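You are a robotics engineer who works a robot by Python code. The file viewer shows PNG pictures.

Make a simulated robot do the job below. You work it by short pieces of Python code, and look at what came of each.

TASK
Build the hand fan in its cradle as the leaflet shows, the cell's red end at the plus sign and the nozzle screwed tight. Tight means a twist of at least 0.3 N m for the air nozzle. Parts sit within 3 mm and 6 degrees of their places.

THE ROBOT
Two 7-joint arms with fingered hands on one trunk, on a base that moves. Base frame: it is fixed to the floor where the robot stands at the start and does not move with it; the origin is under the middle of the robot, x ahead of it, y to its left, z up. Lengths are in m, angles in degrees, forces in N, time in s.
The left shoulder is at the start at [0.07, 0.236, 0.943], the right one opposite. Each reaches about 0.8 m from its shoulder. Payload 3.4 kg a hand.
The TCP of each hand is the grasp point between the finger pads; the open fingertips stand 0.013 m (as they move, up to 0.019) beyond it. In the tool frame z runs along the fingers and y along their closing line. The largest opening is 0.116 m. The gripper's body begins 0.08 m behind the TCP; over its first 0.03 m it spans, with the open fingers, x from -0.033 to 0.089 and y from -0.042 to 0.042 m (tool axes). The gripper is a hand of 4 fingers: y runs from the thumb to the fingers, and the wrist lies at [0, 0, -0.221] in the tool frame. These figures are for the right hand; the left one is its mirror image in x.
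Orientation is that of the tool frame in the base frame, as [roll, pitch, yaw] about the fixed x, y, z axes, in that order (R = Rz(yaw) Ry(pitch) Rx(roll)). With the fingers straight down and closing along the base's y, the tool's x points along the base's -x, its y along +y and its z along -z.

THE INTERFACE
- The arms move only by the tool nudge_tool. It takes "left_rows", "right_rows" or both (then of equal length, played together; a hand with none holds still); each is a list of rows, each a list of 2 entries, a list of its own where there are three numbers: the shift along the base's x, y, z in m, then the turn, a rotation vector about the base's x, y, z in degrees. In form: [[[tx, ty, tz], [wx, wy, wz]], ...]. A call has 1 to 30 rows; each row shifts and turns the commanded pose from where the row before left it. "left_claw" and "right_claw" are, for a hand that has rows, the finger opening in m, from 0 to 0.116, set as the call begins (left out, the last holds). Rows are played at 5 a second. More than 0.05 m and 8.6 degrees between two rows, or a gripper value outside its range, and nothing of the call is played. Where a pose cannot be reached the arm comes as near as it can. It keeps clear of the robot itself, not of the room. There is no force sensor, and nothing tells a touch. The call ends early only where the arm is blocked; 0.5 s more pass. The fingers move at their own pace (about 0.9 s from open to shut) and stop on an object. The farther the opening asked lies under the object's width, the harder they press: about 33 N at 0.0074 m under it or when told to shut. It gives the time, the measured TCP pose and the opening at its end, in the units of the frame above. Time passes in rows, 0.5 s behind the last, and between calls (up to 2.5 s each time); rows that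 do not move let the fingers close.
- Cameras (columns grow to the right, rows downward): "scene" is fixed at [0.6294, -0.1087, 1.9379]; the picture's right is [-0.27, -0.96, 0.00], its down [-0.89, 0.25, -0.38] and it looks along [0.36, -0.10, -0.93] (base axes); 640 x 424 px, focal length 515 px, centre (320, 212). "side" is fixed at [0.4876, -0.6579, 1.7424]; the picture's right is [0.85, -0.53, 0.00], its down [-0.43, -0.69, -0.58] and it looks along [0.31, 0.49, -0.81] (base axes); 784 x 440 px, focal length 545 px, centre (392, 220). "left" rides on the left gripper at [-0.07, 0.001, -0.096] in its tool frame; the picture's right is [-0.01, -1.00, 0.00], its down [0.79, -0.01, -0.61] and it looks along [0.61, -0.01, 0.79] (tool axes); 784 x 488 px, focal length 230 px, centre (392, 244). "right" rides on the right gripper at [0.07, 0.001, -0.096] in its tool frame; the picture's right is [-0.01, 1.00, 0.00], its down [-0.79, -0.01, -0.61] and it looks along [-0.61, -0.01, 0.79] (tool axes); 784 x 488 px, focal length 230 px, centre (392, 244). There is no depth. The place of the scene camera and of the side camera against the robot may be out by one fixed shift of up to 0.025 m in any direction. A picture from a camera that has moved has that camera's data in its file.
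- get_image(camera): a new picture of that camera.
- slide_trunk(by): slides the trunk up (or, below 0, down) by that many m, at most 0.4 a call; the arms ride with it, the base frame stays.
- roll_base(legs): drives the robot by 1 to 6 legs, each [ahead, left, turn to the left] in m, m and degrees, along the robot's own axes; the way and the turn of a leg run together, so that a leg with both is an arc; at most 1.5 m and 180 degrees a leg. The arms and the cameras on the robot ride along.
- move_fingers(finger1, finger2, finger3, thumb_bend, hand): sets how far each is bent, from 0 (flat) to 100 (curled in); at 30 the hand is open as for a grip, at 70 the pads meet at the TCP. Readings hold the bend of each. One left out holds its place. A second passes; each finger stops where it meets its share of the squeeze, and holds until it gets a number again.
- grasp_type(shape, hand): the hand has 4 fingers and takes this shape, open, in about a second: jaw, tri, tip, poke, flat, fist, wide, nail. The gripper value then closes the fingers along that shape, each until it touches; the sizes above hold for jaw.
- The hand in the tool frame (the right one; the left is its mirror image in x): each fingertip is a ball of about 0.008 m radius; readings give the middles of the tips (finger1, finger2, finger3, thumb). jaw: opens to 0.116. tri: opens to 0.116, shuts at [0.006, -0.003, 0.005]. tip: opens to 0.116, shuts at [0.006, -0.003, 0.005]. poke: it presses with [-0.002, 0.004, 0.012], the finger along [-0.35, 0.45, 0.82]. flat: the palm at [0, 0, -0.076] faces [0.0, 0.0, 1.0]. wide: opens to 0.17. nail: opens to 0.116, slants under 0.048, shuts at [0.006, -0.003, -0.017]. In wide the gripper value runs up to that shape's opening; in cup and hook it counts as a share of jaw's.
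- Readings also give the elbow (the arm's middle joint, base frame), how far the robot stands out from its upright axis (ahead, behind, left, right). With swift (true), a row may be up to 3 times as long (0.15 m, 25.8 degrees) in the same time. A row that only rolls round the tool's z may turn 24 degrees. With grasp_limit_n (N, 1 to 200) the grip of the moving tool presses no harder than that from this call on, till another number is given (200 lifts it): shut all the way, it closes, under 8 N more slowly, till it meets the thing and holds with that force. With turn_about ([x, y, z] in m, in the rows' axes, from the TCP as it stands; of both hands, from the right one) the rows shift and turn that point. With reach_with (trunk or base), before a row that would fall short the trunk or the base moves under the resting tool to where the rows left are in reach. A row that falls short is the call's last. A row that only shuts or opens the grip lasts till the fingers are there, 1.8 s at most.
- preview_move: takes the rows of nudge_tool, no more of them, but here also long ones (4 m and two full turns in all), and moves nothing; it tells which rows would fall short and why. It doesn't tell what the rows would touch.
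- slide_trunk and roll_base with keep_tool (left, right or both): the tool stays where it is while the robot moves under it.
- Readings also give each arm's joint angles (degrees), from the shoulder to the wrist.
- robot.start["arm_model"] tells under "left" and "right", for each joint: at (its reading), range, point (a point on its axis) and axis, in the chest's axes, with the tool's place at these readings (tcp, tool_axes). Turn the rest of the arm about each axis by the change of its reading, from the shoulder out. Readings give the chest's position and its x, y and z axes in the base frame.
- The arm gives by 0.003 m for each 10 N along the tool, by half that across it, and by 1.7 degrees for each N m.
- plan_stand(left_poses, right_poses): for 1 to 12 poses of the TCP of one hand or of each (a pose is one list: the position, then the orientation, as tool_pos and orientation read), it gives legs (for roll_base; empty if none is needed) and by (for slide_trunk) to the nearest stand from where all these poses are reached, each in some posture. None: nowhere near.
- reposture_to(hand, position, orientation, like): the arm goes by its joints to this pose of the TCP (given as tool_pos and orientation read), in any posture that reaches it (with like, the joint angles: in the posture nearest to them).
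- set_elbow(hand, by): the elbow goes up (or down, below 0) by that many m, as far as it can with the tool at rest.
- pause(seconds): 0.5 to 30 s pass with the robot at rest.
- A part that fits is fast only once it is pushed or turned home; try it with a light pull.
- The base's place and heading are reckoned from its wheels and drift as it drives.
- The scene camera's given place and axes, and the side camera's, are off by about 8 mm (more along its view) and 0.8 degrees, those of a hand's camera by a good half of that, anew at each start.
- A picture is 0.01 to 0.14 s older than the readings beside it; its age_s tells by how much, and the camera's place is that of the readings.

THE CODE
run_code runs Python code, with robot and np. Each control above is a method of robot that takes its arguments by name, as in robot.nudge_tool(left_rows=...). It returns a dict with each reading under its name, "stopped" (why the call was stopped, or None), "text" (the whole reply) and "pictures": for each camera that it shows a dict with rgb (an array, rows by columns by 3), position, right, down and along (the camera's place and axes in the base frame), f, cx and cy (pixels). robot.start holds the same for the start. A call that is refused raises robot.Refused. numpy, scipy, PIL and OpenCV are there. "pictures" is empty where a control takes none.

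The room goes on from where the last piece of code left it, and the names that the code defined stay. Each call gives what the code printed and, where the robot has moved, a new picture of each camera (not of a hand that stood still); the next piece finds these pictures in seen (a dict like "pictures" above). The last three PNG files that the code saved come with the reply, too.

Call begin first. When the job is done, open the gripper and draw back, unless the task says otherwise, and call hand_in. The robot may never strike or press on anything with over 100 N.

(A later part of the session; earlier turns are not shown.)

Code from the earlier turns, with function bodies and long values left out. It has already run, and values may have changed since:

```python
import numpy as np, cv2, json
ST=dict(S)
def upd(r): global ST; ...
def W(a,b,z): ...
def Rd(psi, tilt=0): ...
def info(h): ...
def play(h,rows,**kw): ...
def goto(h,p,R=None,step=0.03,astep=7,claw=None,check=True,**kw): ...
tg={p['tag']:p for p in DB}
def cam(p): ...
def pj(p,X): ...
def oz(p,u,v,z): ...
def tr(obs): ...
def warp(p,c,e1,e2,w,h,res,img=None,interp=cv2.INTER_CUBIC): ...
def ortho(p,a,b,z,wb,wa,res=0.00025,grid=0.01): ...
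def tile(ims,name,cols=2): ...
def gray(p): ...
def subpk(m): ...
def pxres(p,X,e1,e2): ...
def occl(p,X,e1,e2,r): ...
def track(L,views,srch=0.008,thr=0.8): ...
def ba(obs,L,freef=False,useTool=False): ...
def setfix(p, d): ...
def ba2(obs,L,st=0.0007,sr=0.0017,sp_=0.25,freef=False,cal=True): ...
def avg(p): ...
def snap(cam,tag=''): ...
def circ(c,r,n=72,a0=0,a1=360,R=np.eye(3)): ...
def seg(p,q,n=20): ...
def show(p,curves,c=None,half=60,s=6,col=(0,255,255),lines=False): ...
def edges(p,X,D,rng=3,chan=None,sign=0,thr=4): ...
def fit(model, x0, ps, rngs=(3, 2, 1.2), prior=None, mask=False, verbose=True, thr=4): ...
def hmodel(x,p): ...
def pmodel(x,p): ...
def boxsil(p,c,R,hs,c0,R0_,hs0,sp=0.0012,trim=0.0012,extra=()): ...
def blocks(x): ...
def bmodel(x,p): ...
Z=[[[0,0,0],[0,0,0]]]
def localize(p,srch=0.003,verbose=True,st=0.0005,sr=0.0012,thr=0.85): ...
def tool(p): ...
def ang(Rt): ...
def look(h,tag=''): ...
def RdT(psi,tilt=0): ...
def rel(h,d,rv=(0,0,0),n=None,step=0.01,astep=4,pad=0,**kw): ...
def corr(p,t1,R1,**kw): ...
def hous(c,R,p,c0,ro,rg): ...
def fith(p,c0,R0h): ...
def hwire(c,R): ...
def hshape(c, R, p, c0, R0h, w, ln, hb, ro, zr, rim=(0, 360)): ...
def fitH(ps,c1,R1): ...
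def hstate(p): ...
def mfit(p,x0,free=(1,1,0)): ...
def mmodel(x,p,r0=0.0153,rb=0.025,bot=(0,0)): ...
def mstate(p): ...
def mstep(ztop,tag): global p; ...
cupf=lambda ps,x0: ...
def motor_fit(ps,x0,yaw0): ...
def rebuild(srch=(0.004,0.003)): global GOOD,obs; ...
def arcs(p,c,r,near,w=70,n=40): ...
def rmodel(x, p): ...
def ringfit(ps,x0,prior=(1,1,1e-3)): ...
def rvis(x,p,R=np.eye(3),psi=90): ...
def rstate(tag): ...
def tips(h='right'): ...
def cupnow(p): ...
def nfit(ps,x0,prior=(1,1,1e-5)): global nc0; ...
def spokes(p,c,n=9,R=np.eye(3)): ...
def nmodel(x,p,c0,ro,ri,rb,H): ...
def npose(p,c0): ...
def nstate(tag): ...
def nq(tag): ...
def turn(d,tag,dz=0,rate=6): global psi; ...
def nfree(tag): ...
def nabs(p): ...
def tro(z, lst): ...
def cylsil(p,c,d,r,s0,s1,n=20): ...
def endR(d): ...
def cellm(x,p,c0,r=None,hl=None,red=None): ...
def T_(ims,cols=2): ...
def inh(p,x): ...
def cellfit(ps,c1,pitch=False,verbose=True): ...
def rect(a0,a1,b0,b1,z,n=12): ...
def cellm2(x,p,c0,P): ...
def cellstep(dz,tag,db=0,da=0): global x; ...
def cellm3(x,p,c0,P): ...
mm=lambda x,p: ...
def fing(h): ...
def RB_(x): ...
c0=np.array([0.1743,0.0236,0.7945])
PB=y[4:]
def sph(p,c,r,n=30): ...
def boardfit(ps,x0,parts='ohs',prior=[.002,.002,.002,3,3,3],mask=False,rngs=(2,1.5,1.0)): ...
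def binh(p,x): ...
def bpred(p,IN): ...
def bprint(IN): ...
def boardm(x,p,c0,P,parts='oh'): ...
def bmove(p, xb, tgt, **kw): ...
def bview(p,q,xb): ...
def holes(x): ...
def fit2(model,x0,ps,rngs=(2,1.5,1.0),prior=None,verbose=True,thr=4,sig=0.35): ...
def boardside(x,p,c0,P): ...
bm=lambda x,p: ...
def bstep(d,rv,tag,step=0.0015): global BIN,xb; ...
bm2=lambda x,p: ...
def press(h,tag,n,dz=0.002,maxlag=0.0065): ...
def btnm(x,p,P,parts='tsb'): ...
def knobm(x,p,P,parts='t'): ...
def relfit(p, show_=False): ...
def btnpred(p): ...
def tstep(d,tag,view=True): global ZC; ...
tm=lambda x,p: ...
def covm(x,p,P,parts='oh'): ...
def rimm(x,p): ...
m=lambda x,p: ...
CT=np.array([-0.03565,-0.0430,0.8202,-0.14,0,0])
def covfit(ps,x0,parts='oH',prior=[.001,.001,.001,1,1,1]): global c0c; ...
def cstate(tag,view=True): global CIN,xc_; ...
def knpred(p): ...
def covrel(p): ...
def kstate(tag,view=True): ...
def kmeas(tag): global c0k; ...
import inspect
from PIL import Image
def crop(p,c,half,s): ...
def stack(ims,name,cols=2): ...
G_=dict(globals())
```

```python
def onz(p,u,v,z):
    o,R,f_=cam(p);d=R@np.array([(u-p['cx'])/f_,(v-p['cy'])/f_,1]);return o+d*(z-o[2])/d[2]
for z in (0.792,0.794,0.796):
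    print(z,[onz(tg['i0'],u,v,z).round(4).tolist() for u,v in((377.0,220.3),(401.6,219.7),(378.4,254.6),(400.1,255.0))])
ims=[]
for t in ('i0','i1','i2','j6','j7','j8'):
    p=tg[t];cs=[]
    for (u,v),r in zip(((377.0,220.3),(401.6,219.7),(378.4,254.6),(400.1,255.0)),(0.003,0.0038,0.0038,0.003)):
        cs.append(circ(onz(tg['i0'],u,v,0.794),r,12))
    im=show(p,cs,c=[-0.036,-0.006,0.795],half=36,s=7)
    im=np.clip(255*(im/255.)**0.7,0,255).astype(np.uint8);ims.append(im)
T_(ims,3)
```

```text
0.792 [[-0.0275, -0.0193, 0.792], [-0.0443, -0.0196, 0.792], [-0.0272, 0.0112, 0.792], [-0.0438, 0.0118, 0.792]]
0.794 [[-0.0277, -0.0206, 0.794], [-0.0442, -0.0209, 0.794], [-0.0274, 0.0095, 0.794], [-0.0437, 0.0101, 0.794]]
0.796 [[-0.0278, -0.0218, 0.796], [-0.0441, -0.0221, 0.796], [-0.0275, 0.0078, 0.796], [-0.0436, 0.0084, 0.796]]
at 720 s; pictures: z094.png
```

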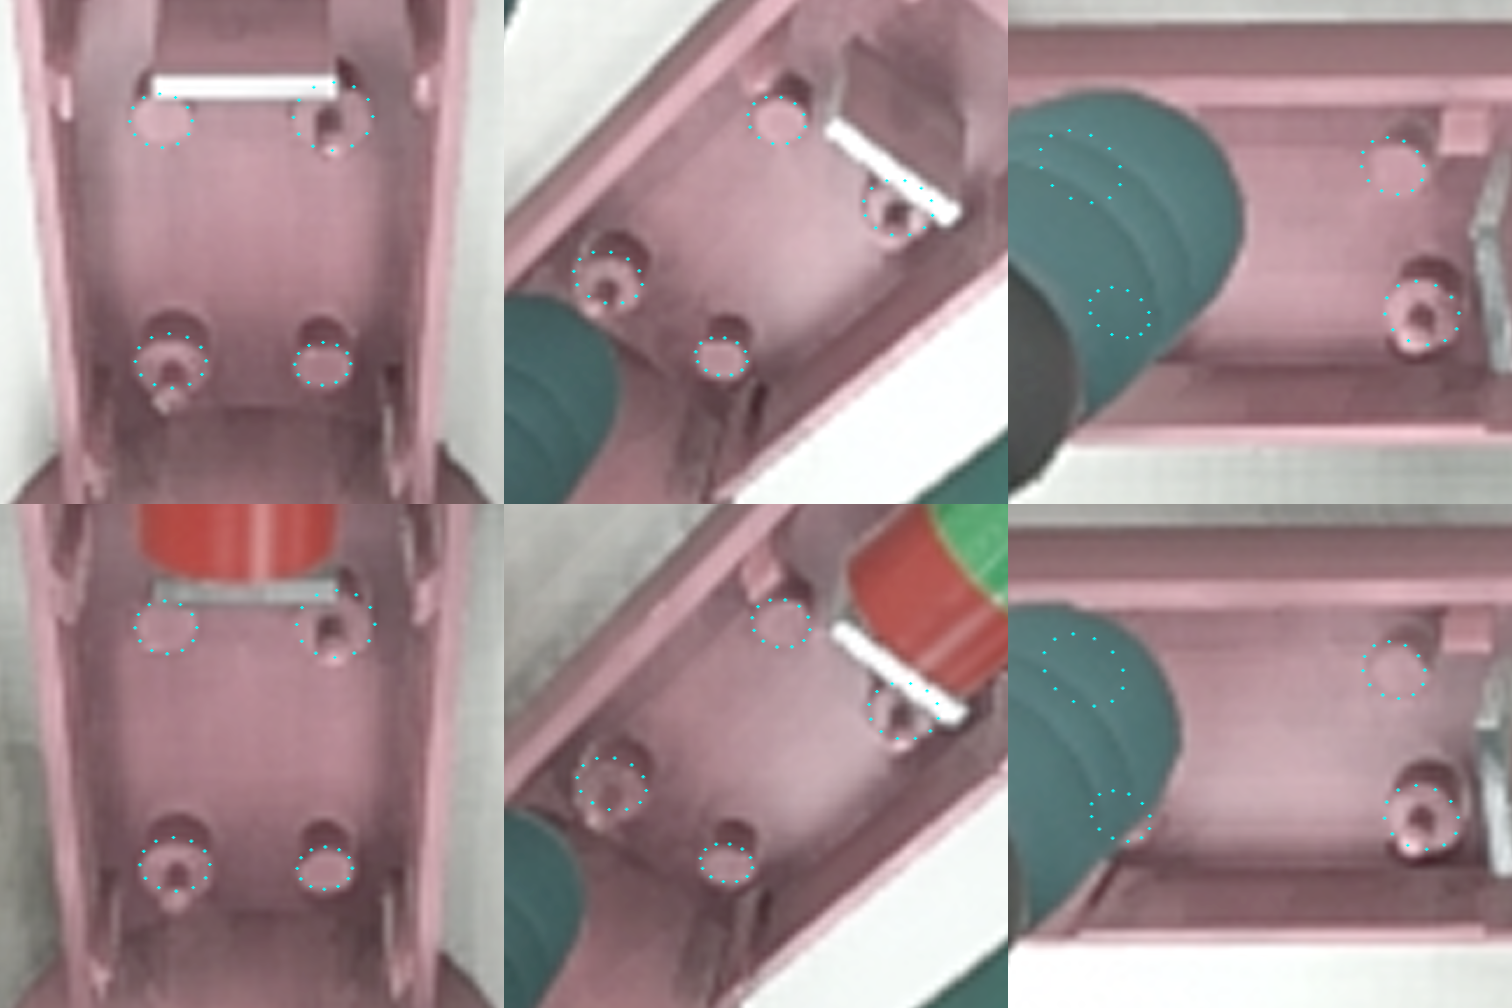

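```python
for t in ('kn17','kn18_0','kn18_3','kn18_5'):
    print(t,tool(tg[t])[0],ang(tool(tg[t])[1]).round(1))
goto('right',W(-0.036,-0.0158,0.858),Rd(90,0),step=0.006,claw=0.045)
fing('right')
stack([Image.fromarray(tg[t]['rgb']) for t in ('kn17','kn18_5')],'kn_old.png',2)
```

```text
kn17 [-0.0365 -0.016   0.8522] [90.2  0.3 -0.4]
kn18_0 [-0.0347 -0.0157  0.851 ] [90.2  0.2 -0.4]
kn18_3 [-0.0359 -0.0155  0.849 ] [90.3 -0.2 -0.5]
kn18_5 [-0.0357 -0.0162  0.8491] [90.4 -0.6 -0.6]
right bend [55.0, 55.0, 55.0, 55.0] tips [[18.7, 30.4, 4.6], [-19.2, 29.3, 5.8], [-18.8, -29.8, 5.2], [19.3, -30.3, 4.8]] w 0.0434
at 721 s; pictures: scene, right, side, kn_old.png
```

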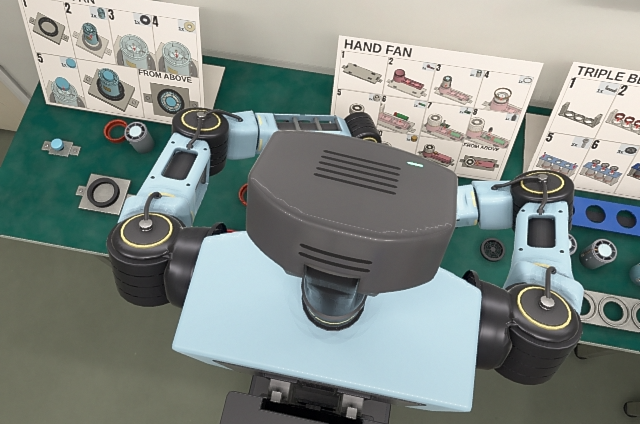

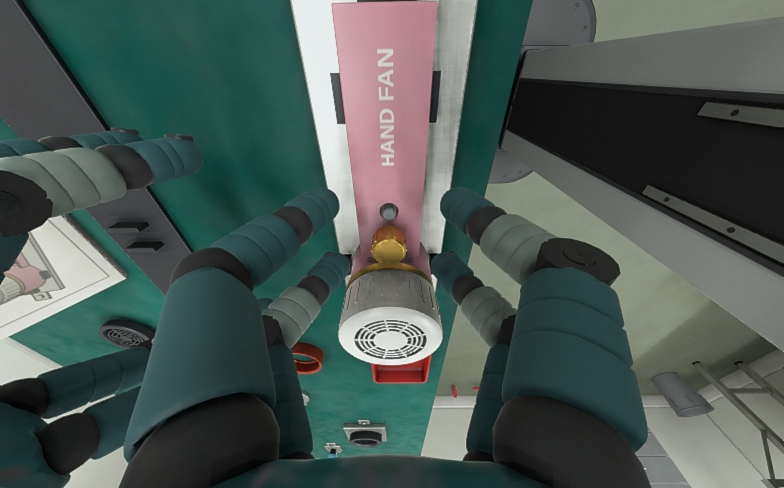

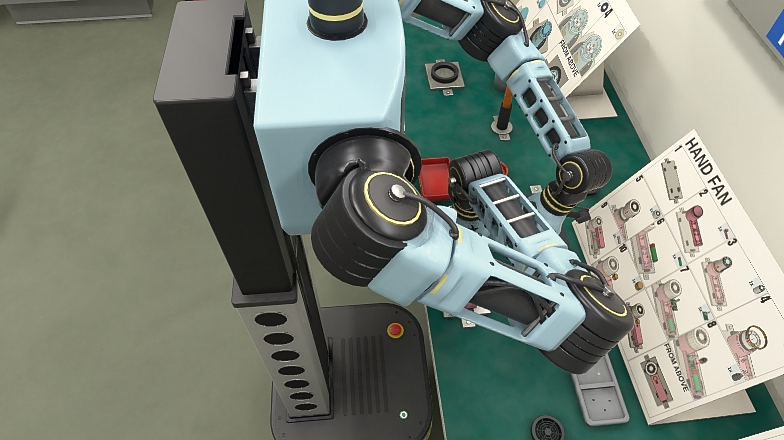

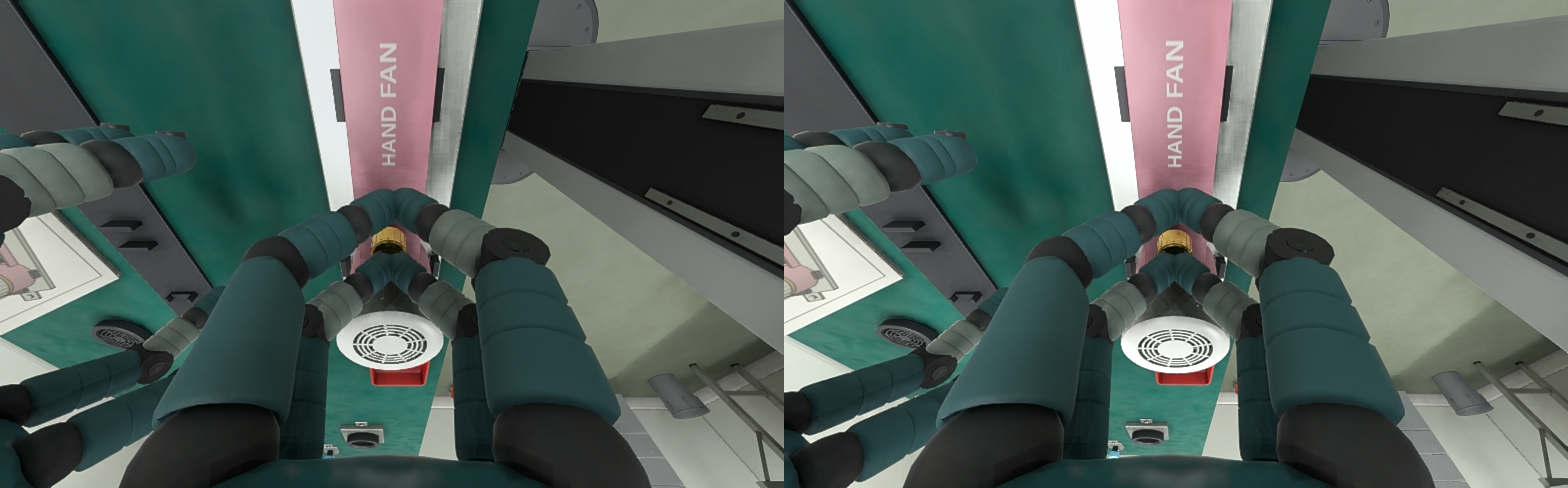

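```python
play('right',Z*3,right_claw=0.0,grasp_limit_n=30)
fing('right')
goto('right',W(-0.036,-0.0158,0.852),Rd(90,0),step=0.003)
zc=0.852
for i in range(4):
    r=rel('right',[0,0,-0.00225],n=1,pad=1);zc-=0.00225
    p=snap('right','kq%d'%i);snap('left','kq%dl'%i);t,R=tool(p)
    print('cmd %.4f'%zc,t,'lag %.1f'%((t[2]-zc)*1e3),ST['right_gripper_width'],r['stopped'])
    if r['stopped']:break
goto('right',W(-0.036,-0.0158,0.858),Rd(90,0),step=0.004)
play('right',Z*3,right_claw=0.045)
p6,q6,x6,d6=kmeas('kp6')
stack([crop(tg['kp0'],(390,240),(60,50),6),crop(tg['kp6'],(390,240),(60,50),6),crop(tg['kp0l'],(385,270),(60,50),6),crop(tg['kp6l'],(385,270),(60,50),6)],'kp_d.png')
```

```text
right bend [70.0, 71.0, 72.0, 71.0] tips [[18.6, 7.3, 4.3], [-19.0, 4.4, 4.2], [-18.9, -4.3, 3.9], [19.3, -1.2, 2.8]] w 0.0001
cmd 0.8498 [-0.0369 -0.0133  0.8505] lag 0.7 0.0001 None
cmd 0.8475 [-0.0368 -0.0136  0.8501] lag 2.6 0.0001 None
cmd 0.8453 [-0.0355 -0.0144  0.8491] lag 3.8 0.0001 None
cmd 0.8430 [-0.0356 -0.0143  0.8489] lag 5.9 0.0001 None
kp6 knob top [-0.0359  0.0032  0.8359] d [-0.41 -0.44 -0.56] tool [-0.0359 -0.0152  0.8531]
at 730 s; pictures: scene, right, side, kp_d.png
```

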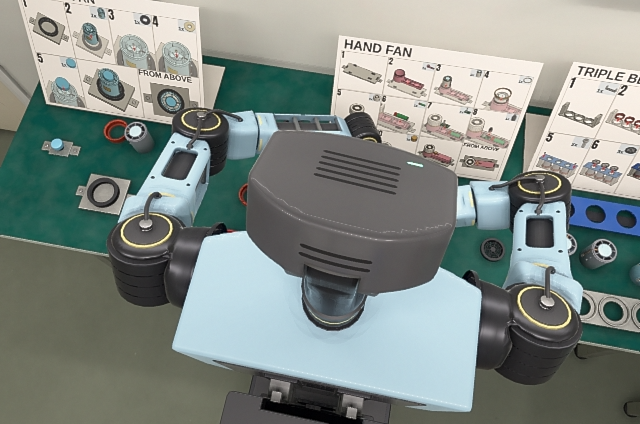

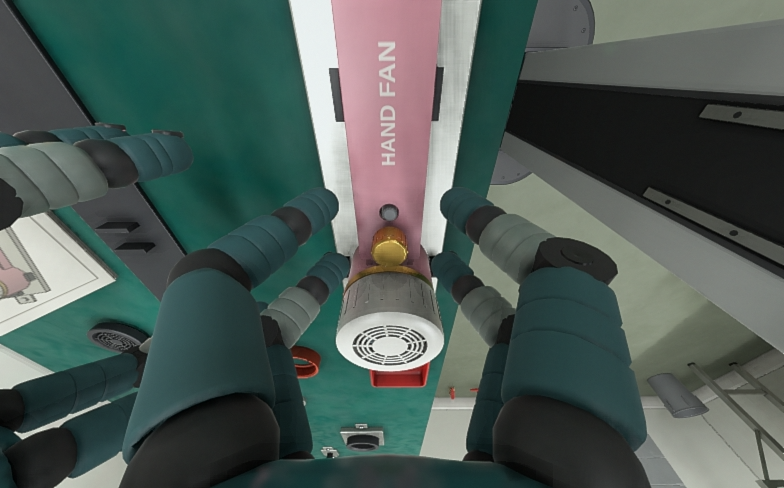

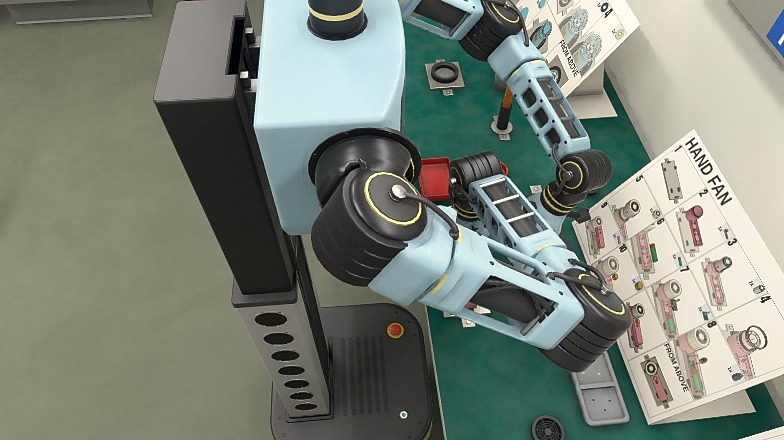

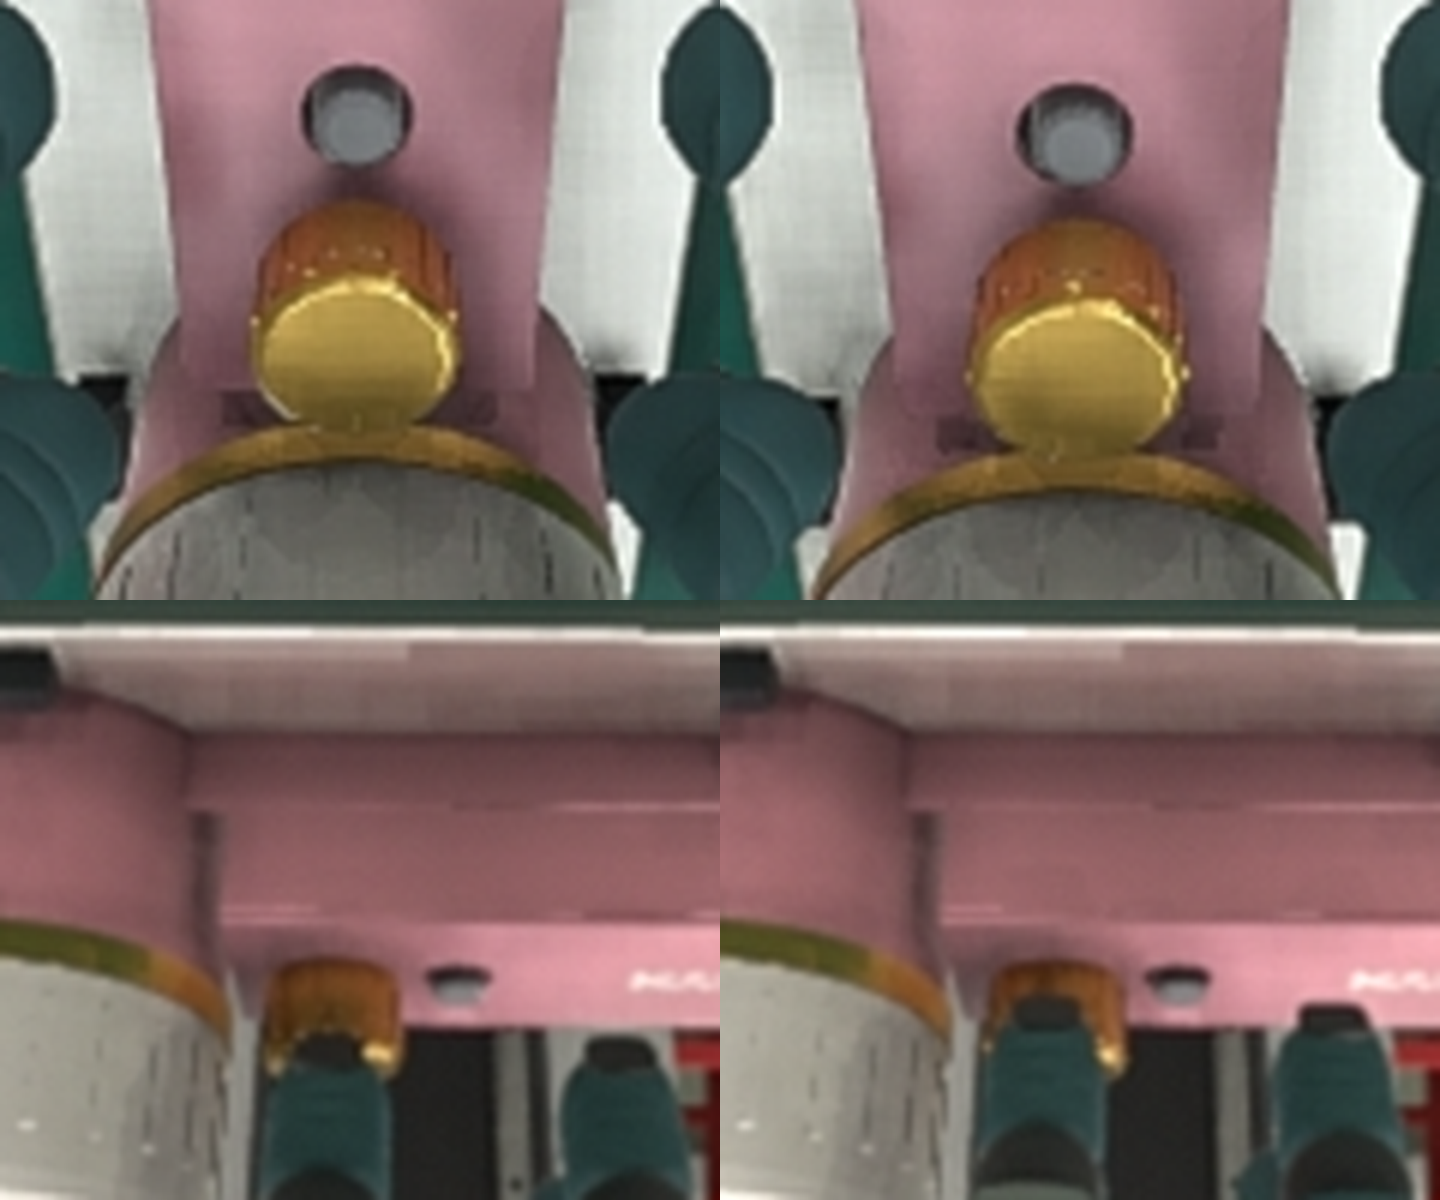

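```python
goto('right',W(-0.036,-0.03,0.87),Rd(90,0),step=0.008)
goto('right',W(-0.036,-0.054,0.89),Rd(90,0),step=0.012,claw=0.09)
pa=look('right','fin0');qa=snap('left','fin0l')
goto('right',W(0.0,-0.19,0.92),Rd(110,10),step=0.02)
pb=snap('right','fin1')
goto('left',W(0.08,0.07,0.88),Rd(25,-15),step=0.02)
qb=snap('left','fin1l')
goto('left',W(0.05,0.16,0.92),Rd(45,-10),step=0.02)
qc=snap('left','fin2l')
info('right');info('left')
stack([Image.fromarray(x['rgb']) for x in (pa,qa,pb,qb)],'fin_a.png',2)
```

```text
loc fin0 n 7 med 0.15 d [ 0.07 -0.04  0.74] [0.01 0.05 0.07] sd [0.19 0.2  0.17]
right tool [-0.0365 -0.0523  0.8911] [90.22 -0.23  0.17] w 0.0901
right T [ 0.0004 -0.1902  0.9205] rot zyx [109.8  -9.8   0. ] w 0.0901 q [78.0, 67.2, -111.7, 135.9, -111.5, 63.7, 51.2] elbowT [-0.091 -0.489  1.25 ]
left T [0.0503 0.1596 0.9195] rot zyx [45.2 10.  -0.2] w 0.0907 q [64.5, 60.3, -91.8, 123.5, -104.8, 73.6, 19.6] elbowT [-0.065  0.448  1.214]
at 738 s; pictures: scene, right, left, side, fin_a.png
```

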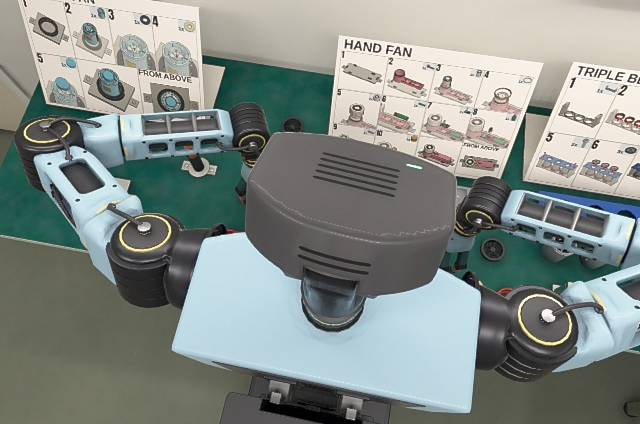

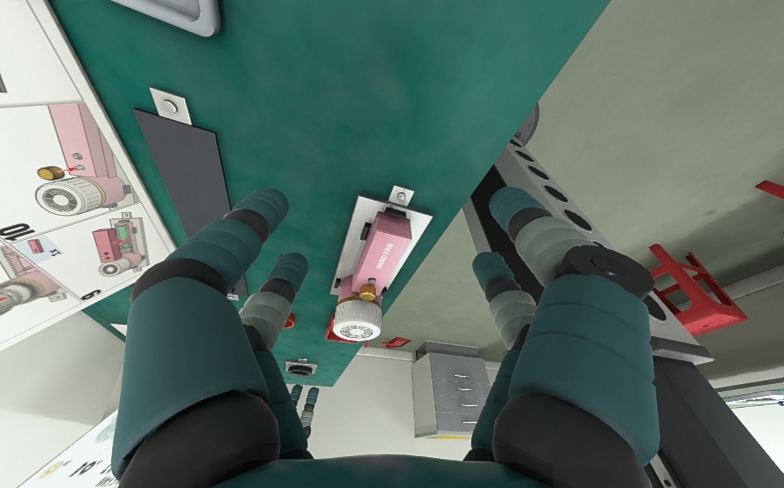

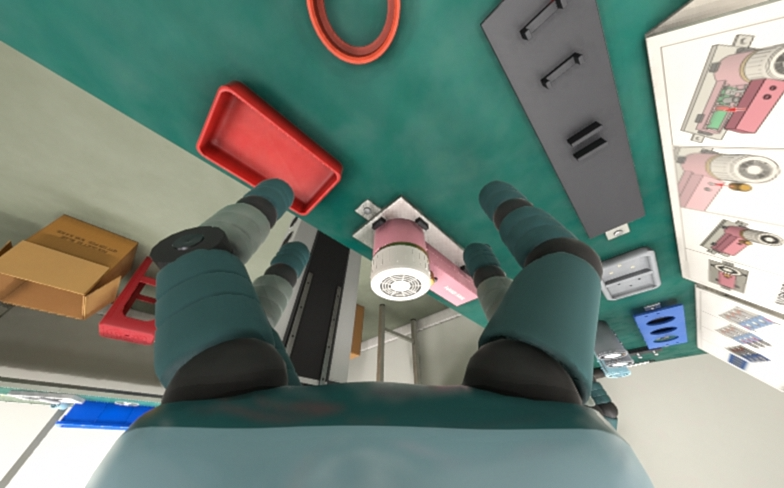

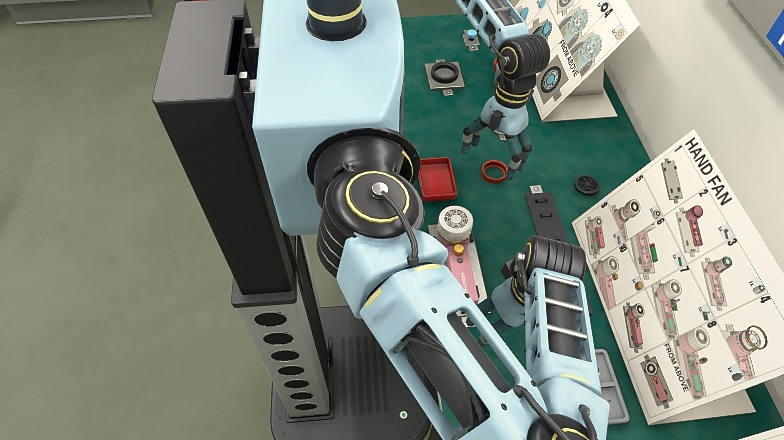

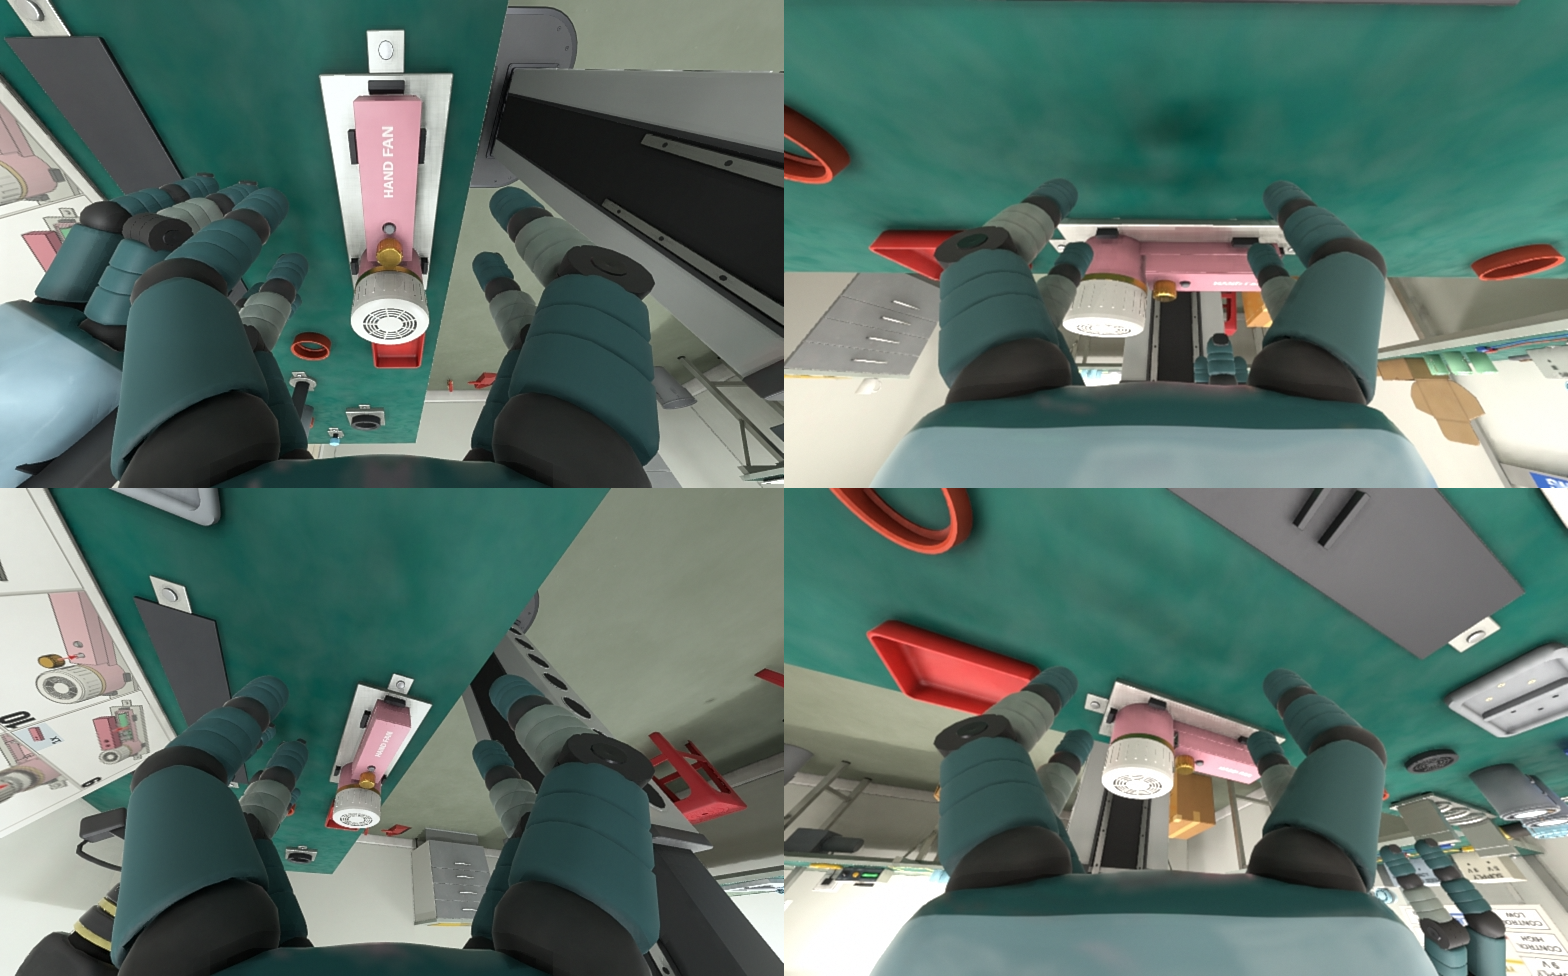

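```python
try:
    x=covfit([pa],CT+[0,0,0.0005,0,0,0],'oh',prior=[.001,.001,.001,1,1,.5]);print('cover',x,'target',CT)
except Exception as e: print(e)
r=upd(robot.pause(seconds=3))
sc_now=robot.get_image(camera='scene')['pictures']['scene'];sd_now=robot.get_image(camera='side')['pictures']['side']
st=robot.start['pictures']
stack([Image.fromarray(x['rgb']) for x in (st['scene'],sc_now,st['side'],sd_now)],'fin_b.png',2)
stack([crop(pa,(390,210),(110,150),4),crop(qa,(385,275),(130,80),4)],'fin_c.png',2)
```

```text
fit2 [-0.036  -0.0423  0.8207  0.1278 -0.1779  0.0314] sd [0.0001 0.0001 0.0003 0.0903 0.3109 0.4698] n 166 med 0.188
cover [-0.036  -0.0423  0.8207  0.1278 -0.1779  0.0314] target [-0.0357 -0.043   0.8202 -0.14    0.      0.    ]
at 741 s; pictures: scene, side, fin_b.png
```

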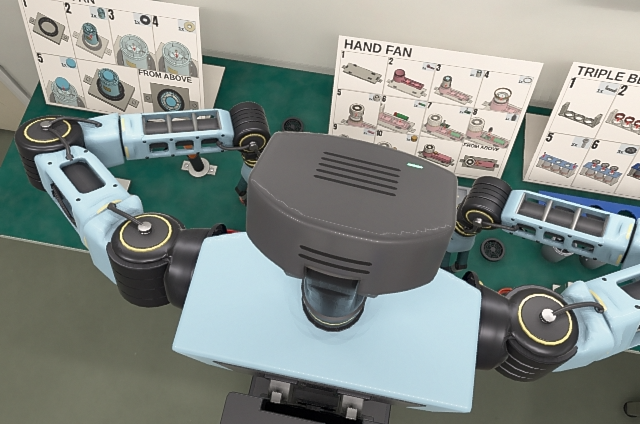

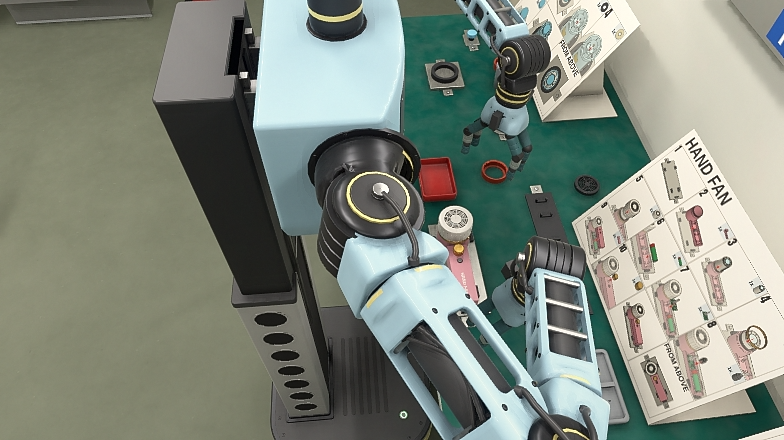

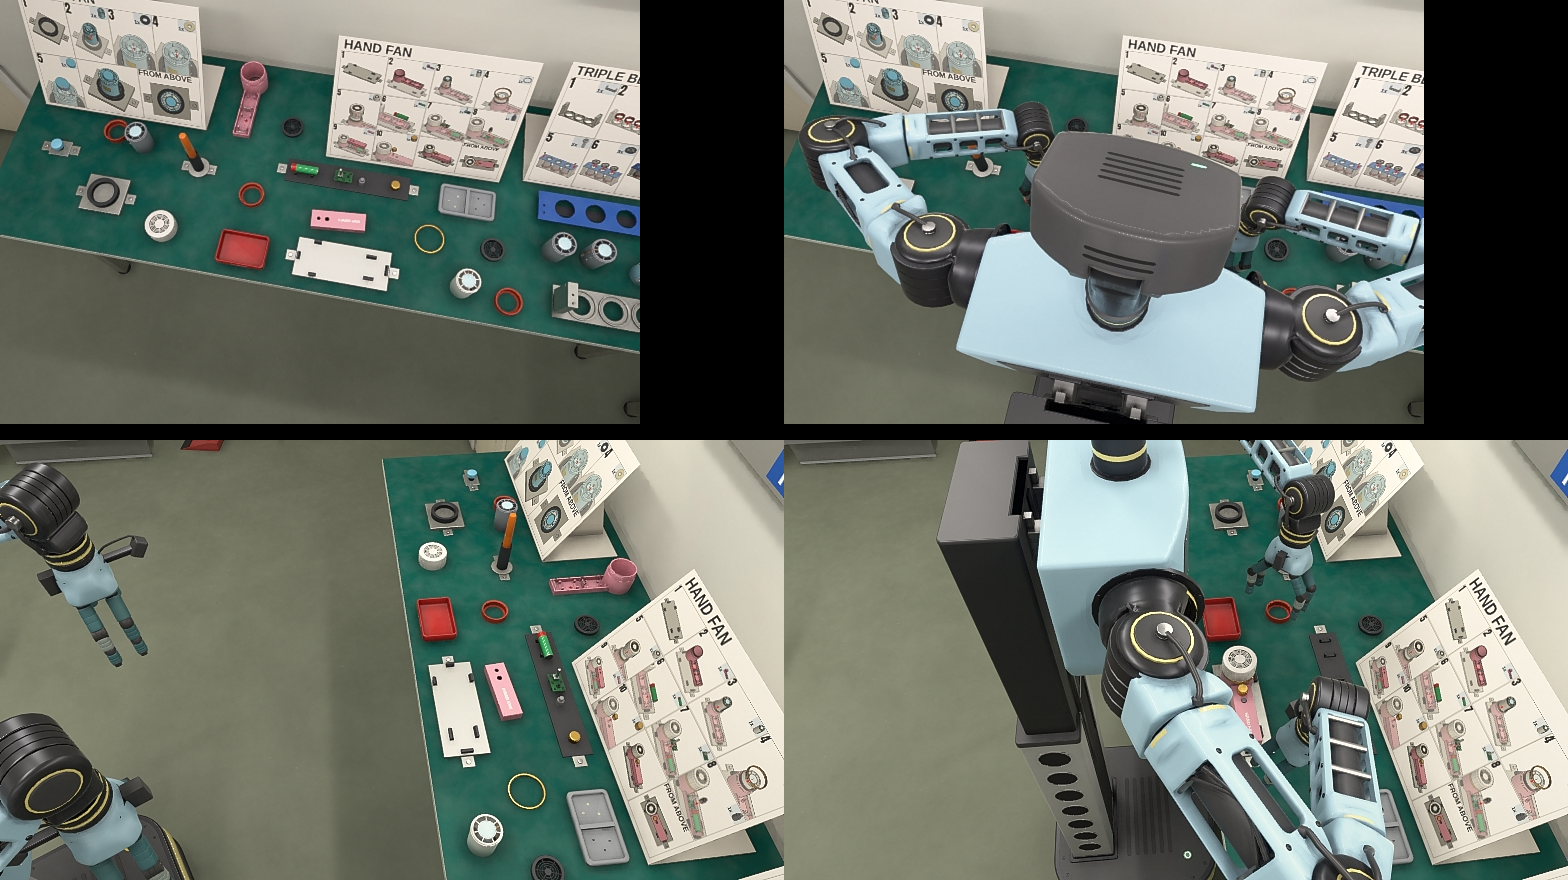

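Request:
hand_in()

```text
Handed in.
```

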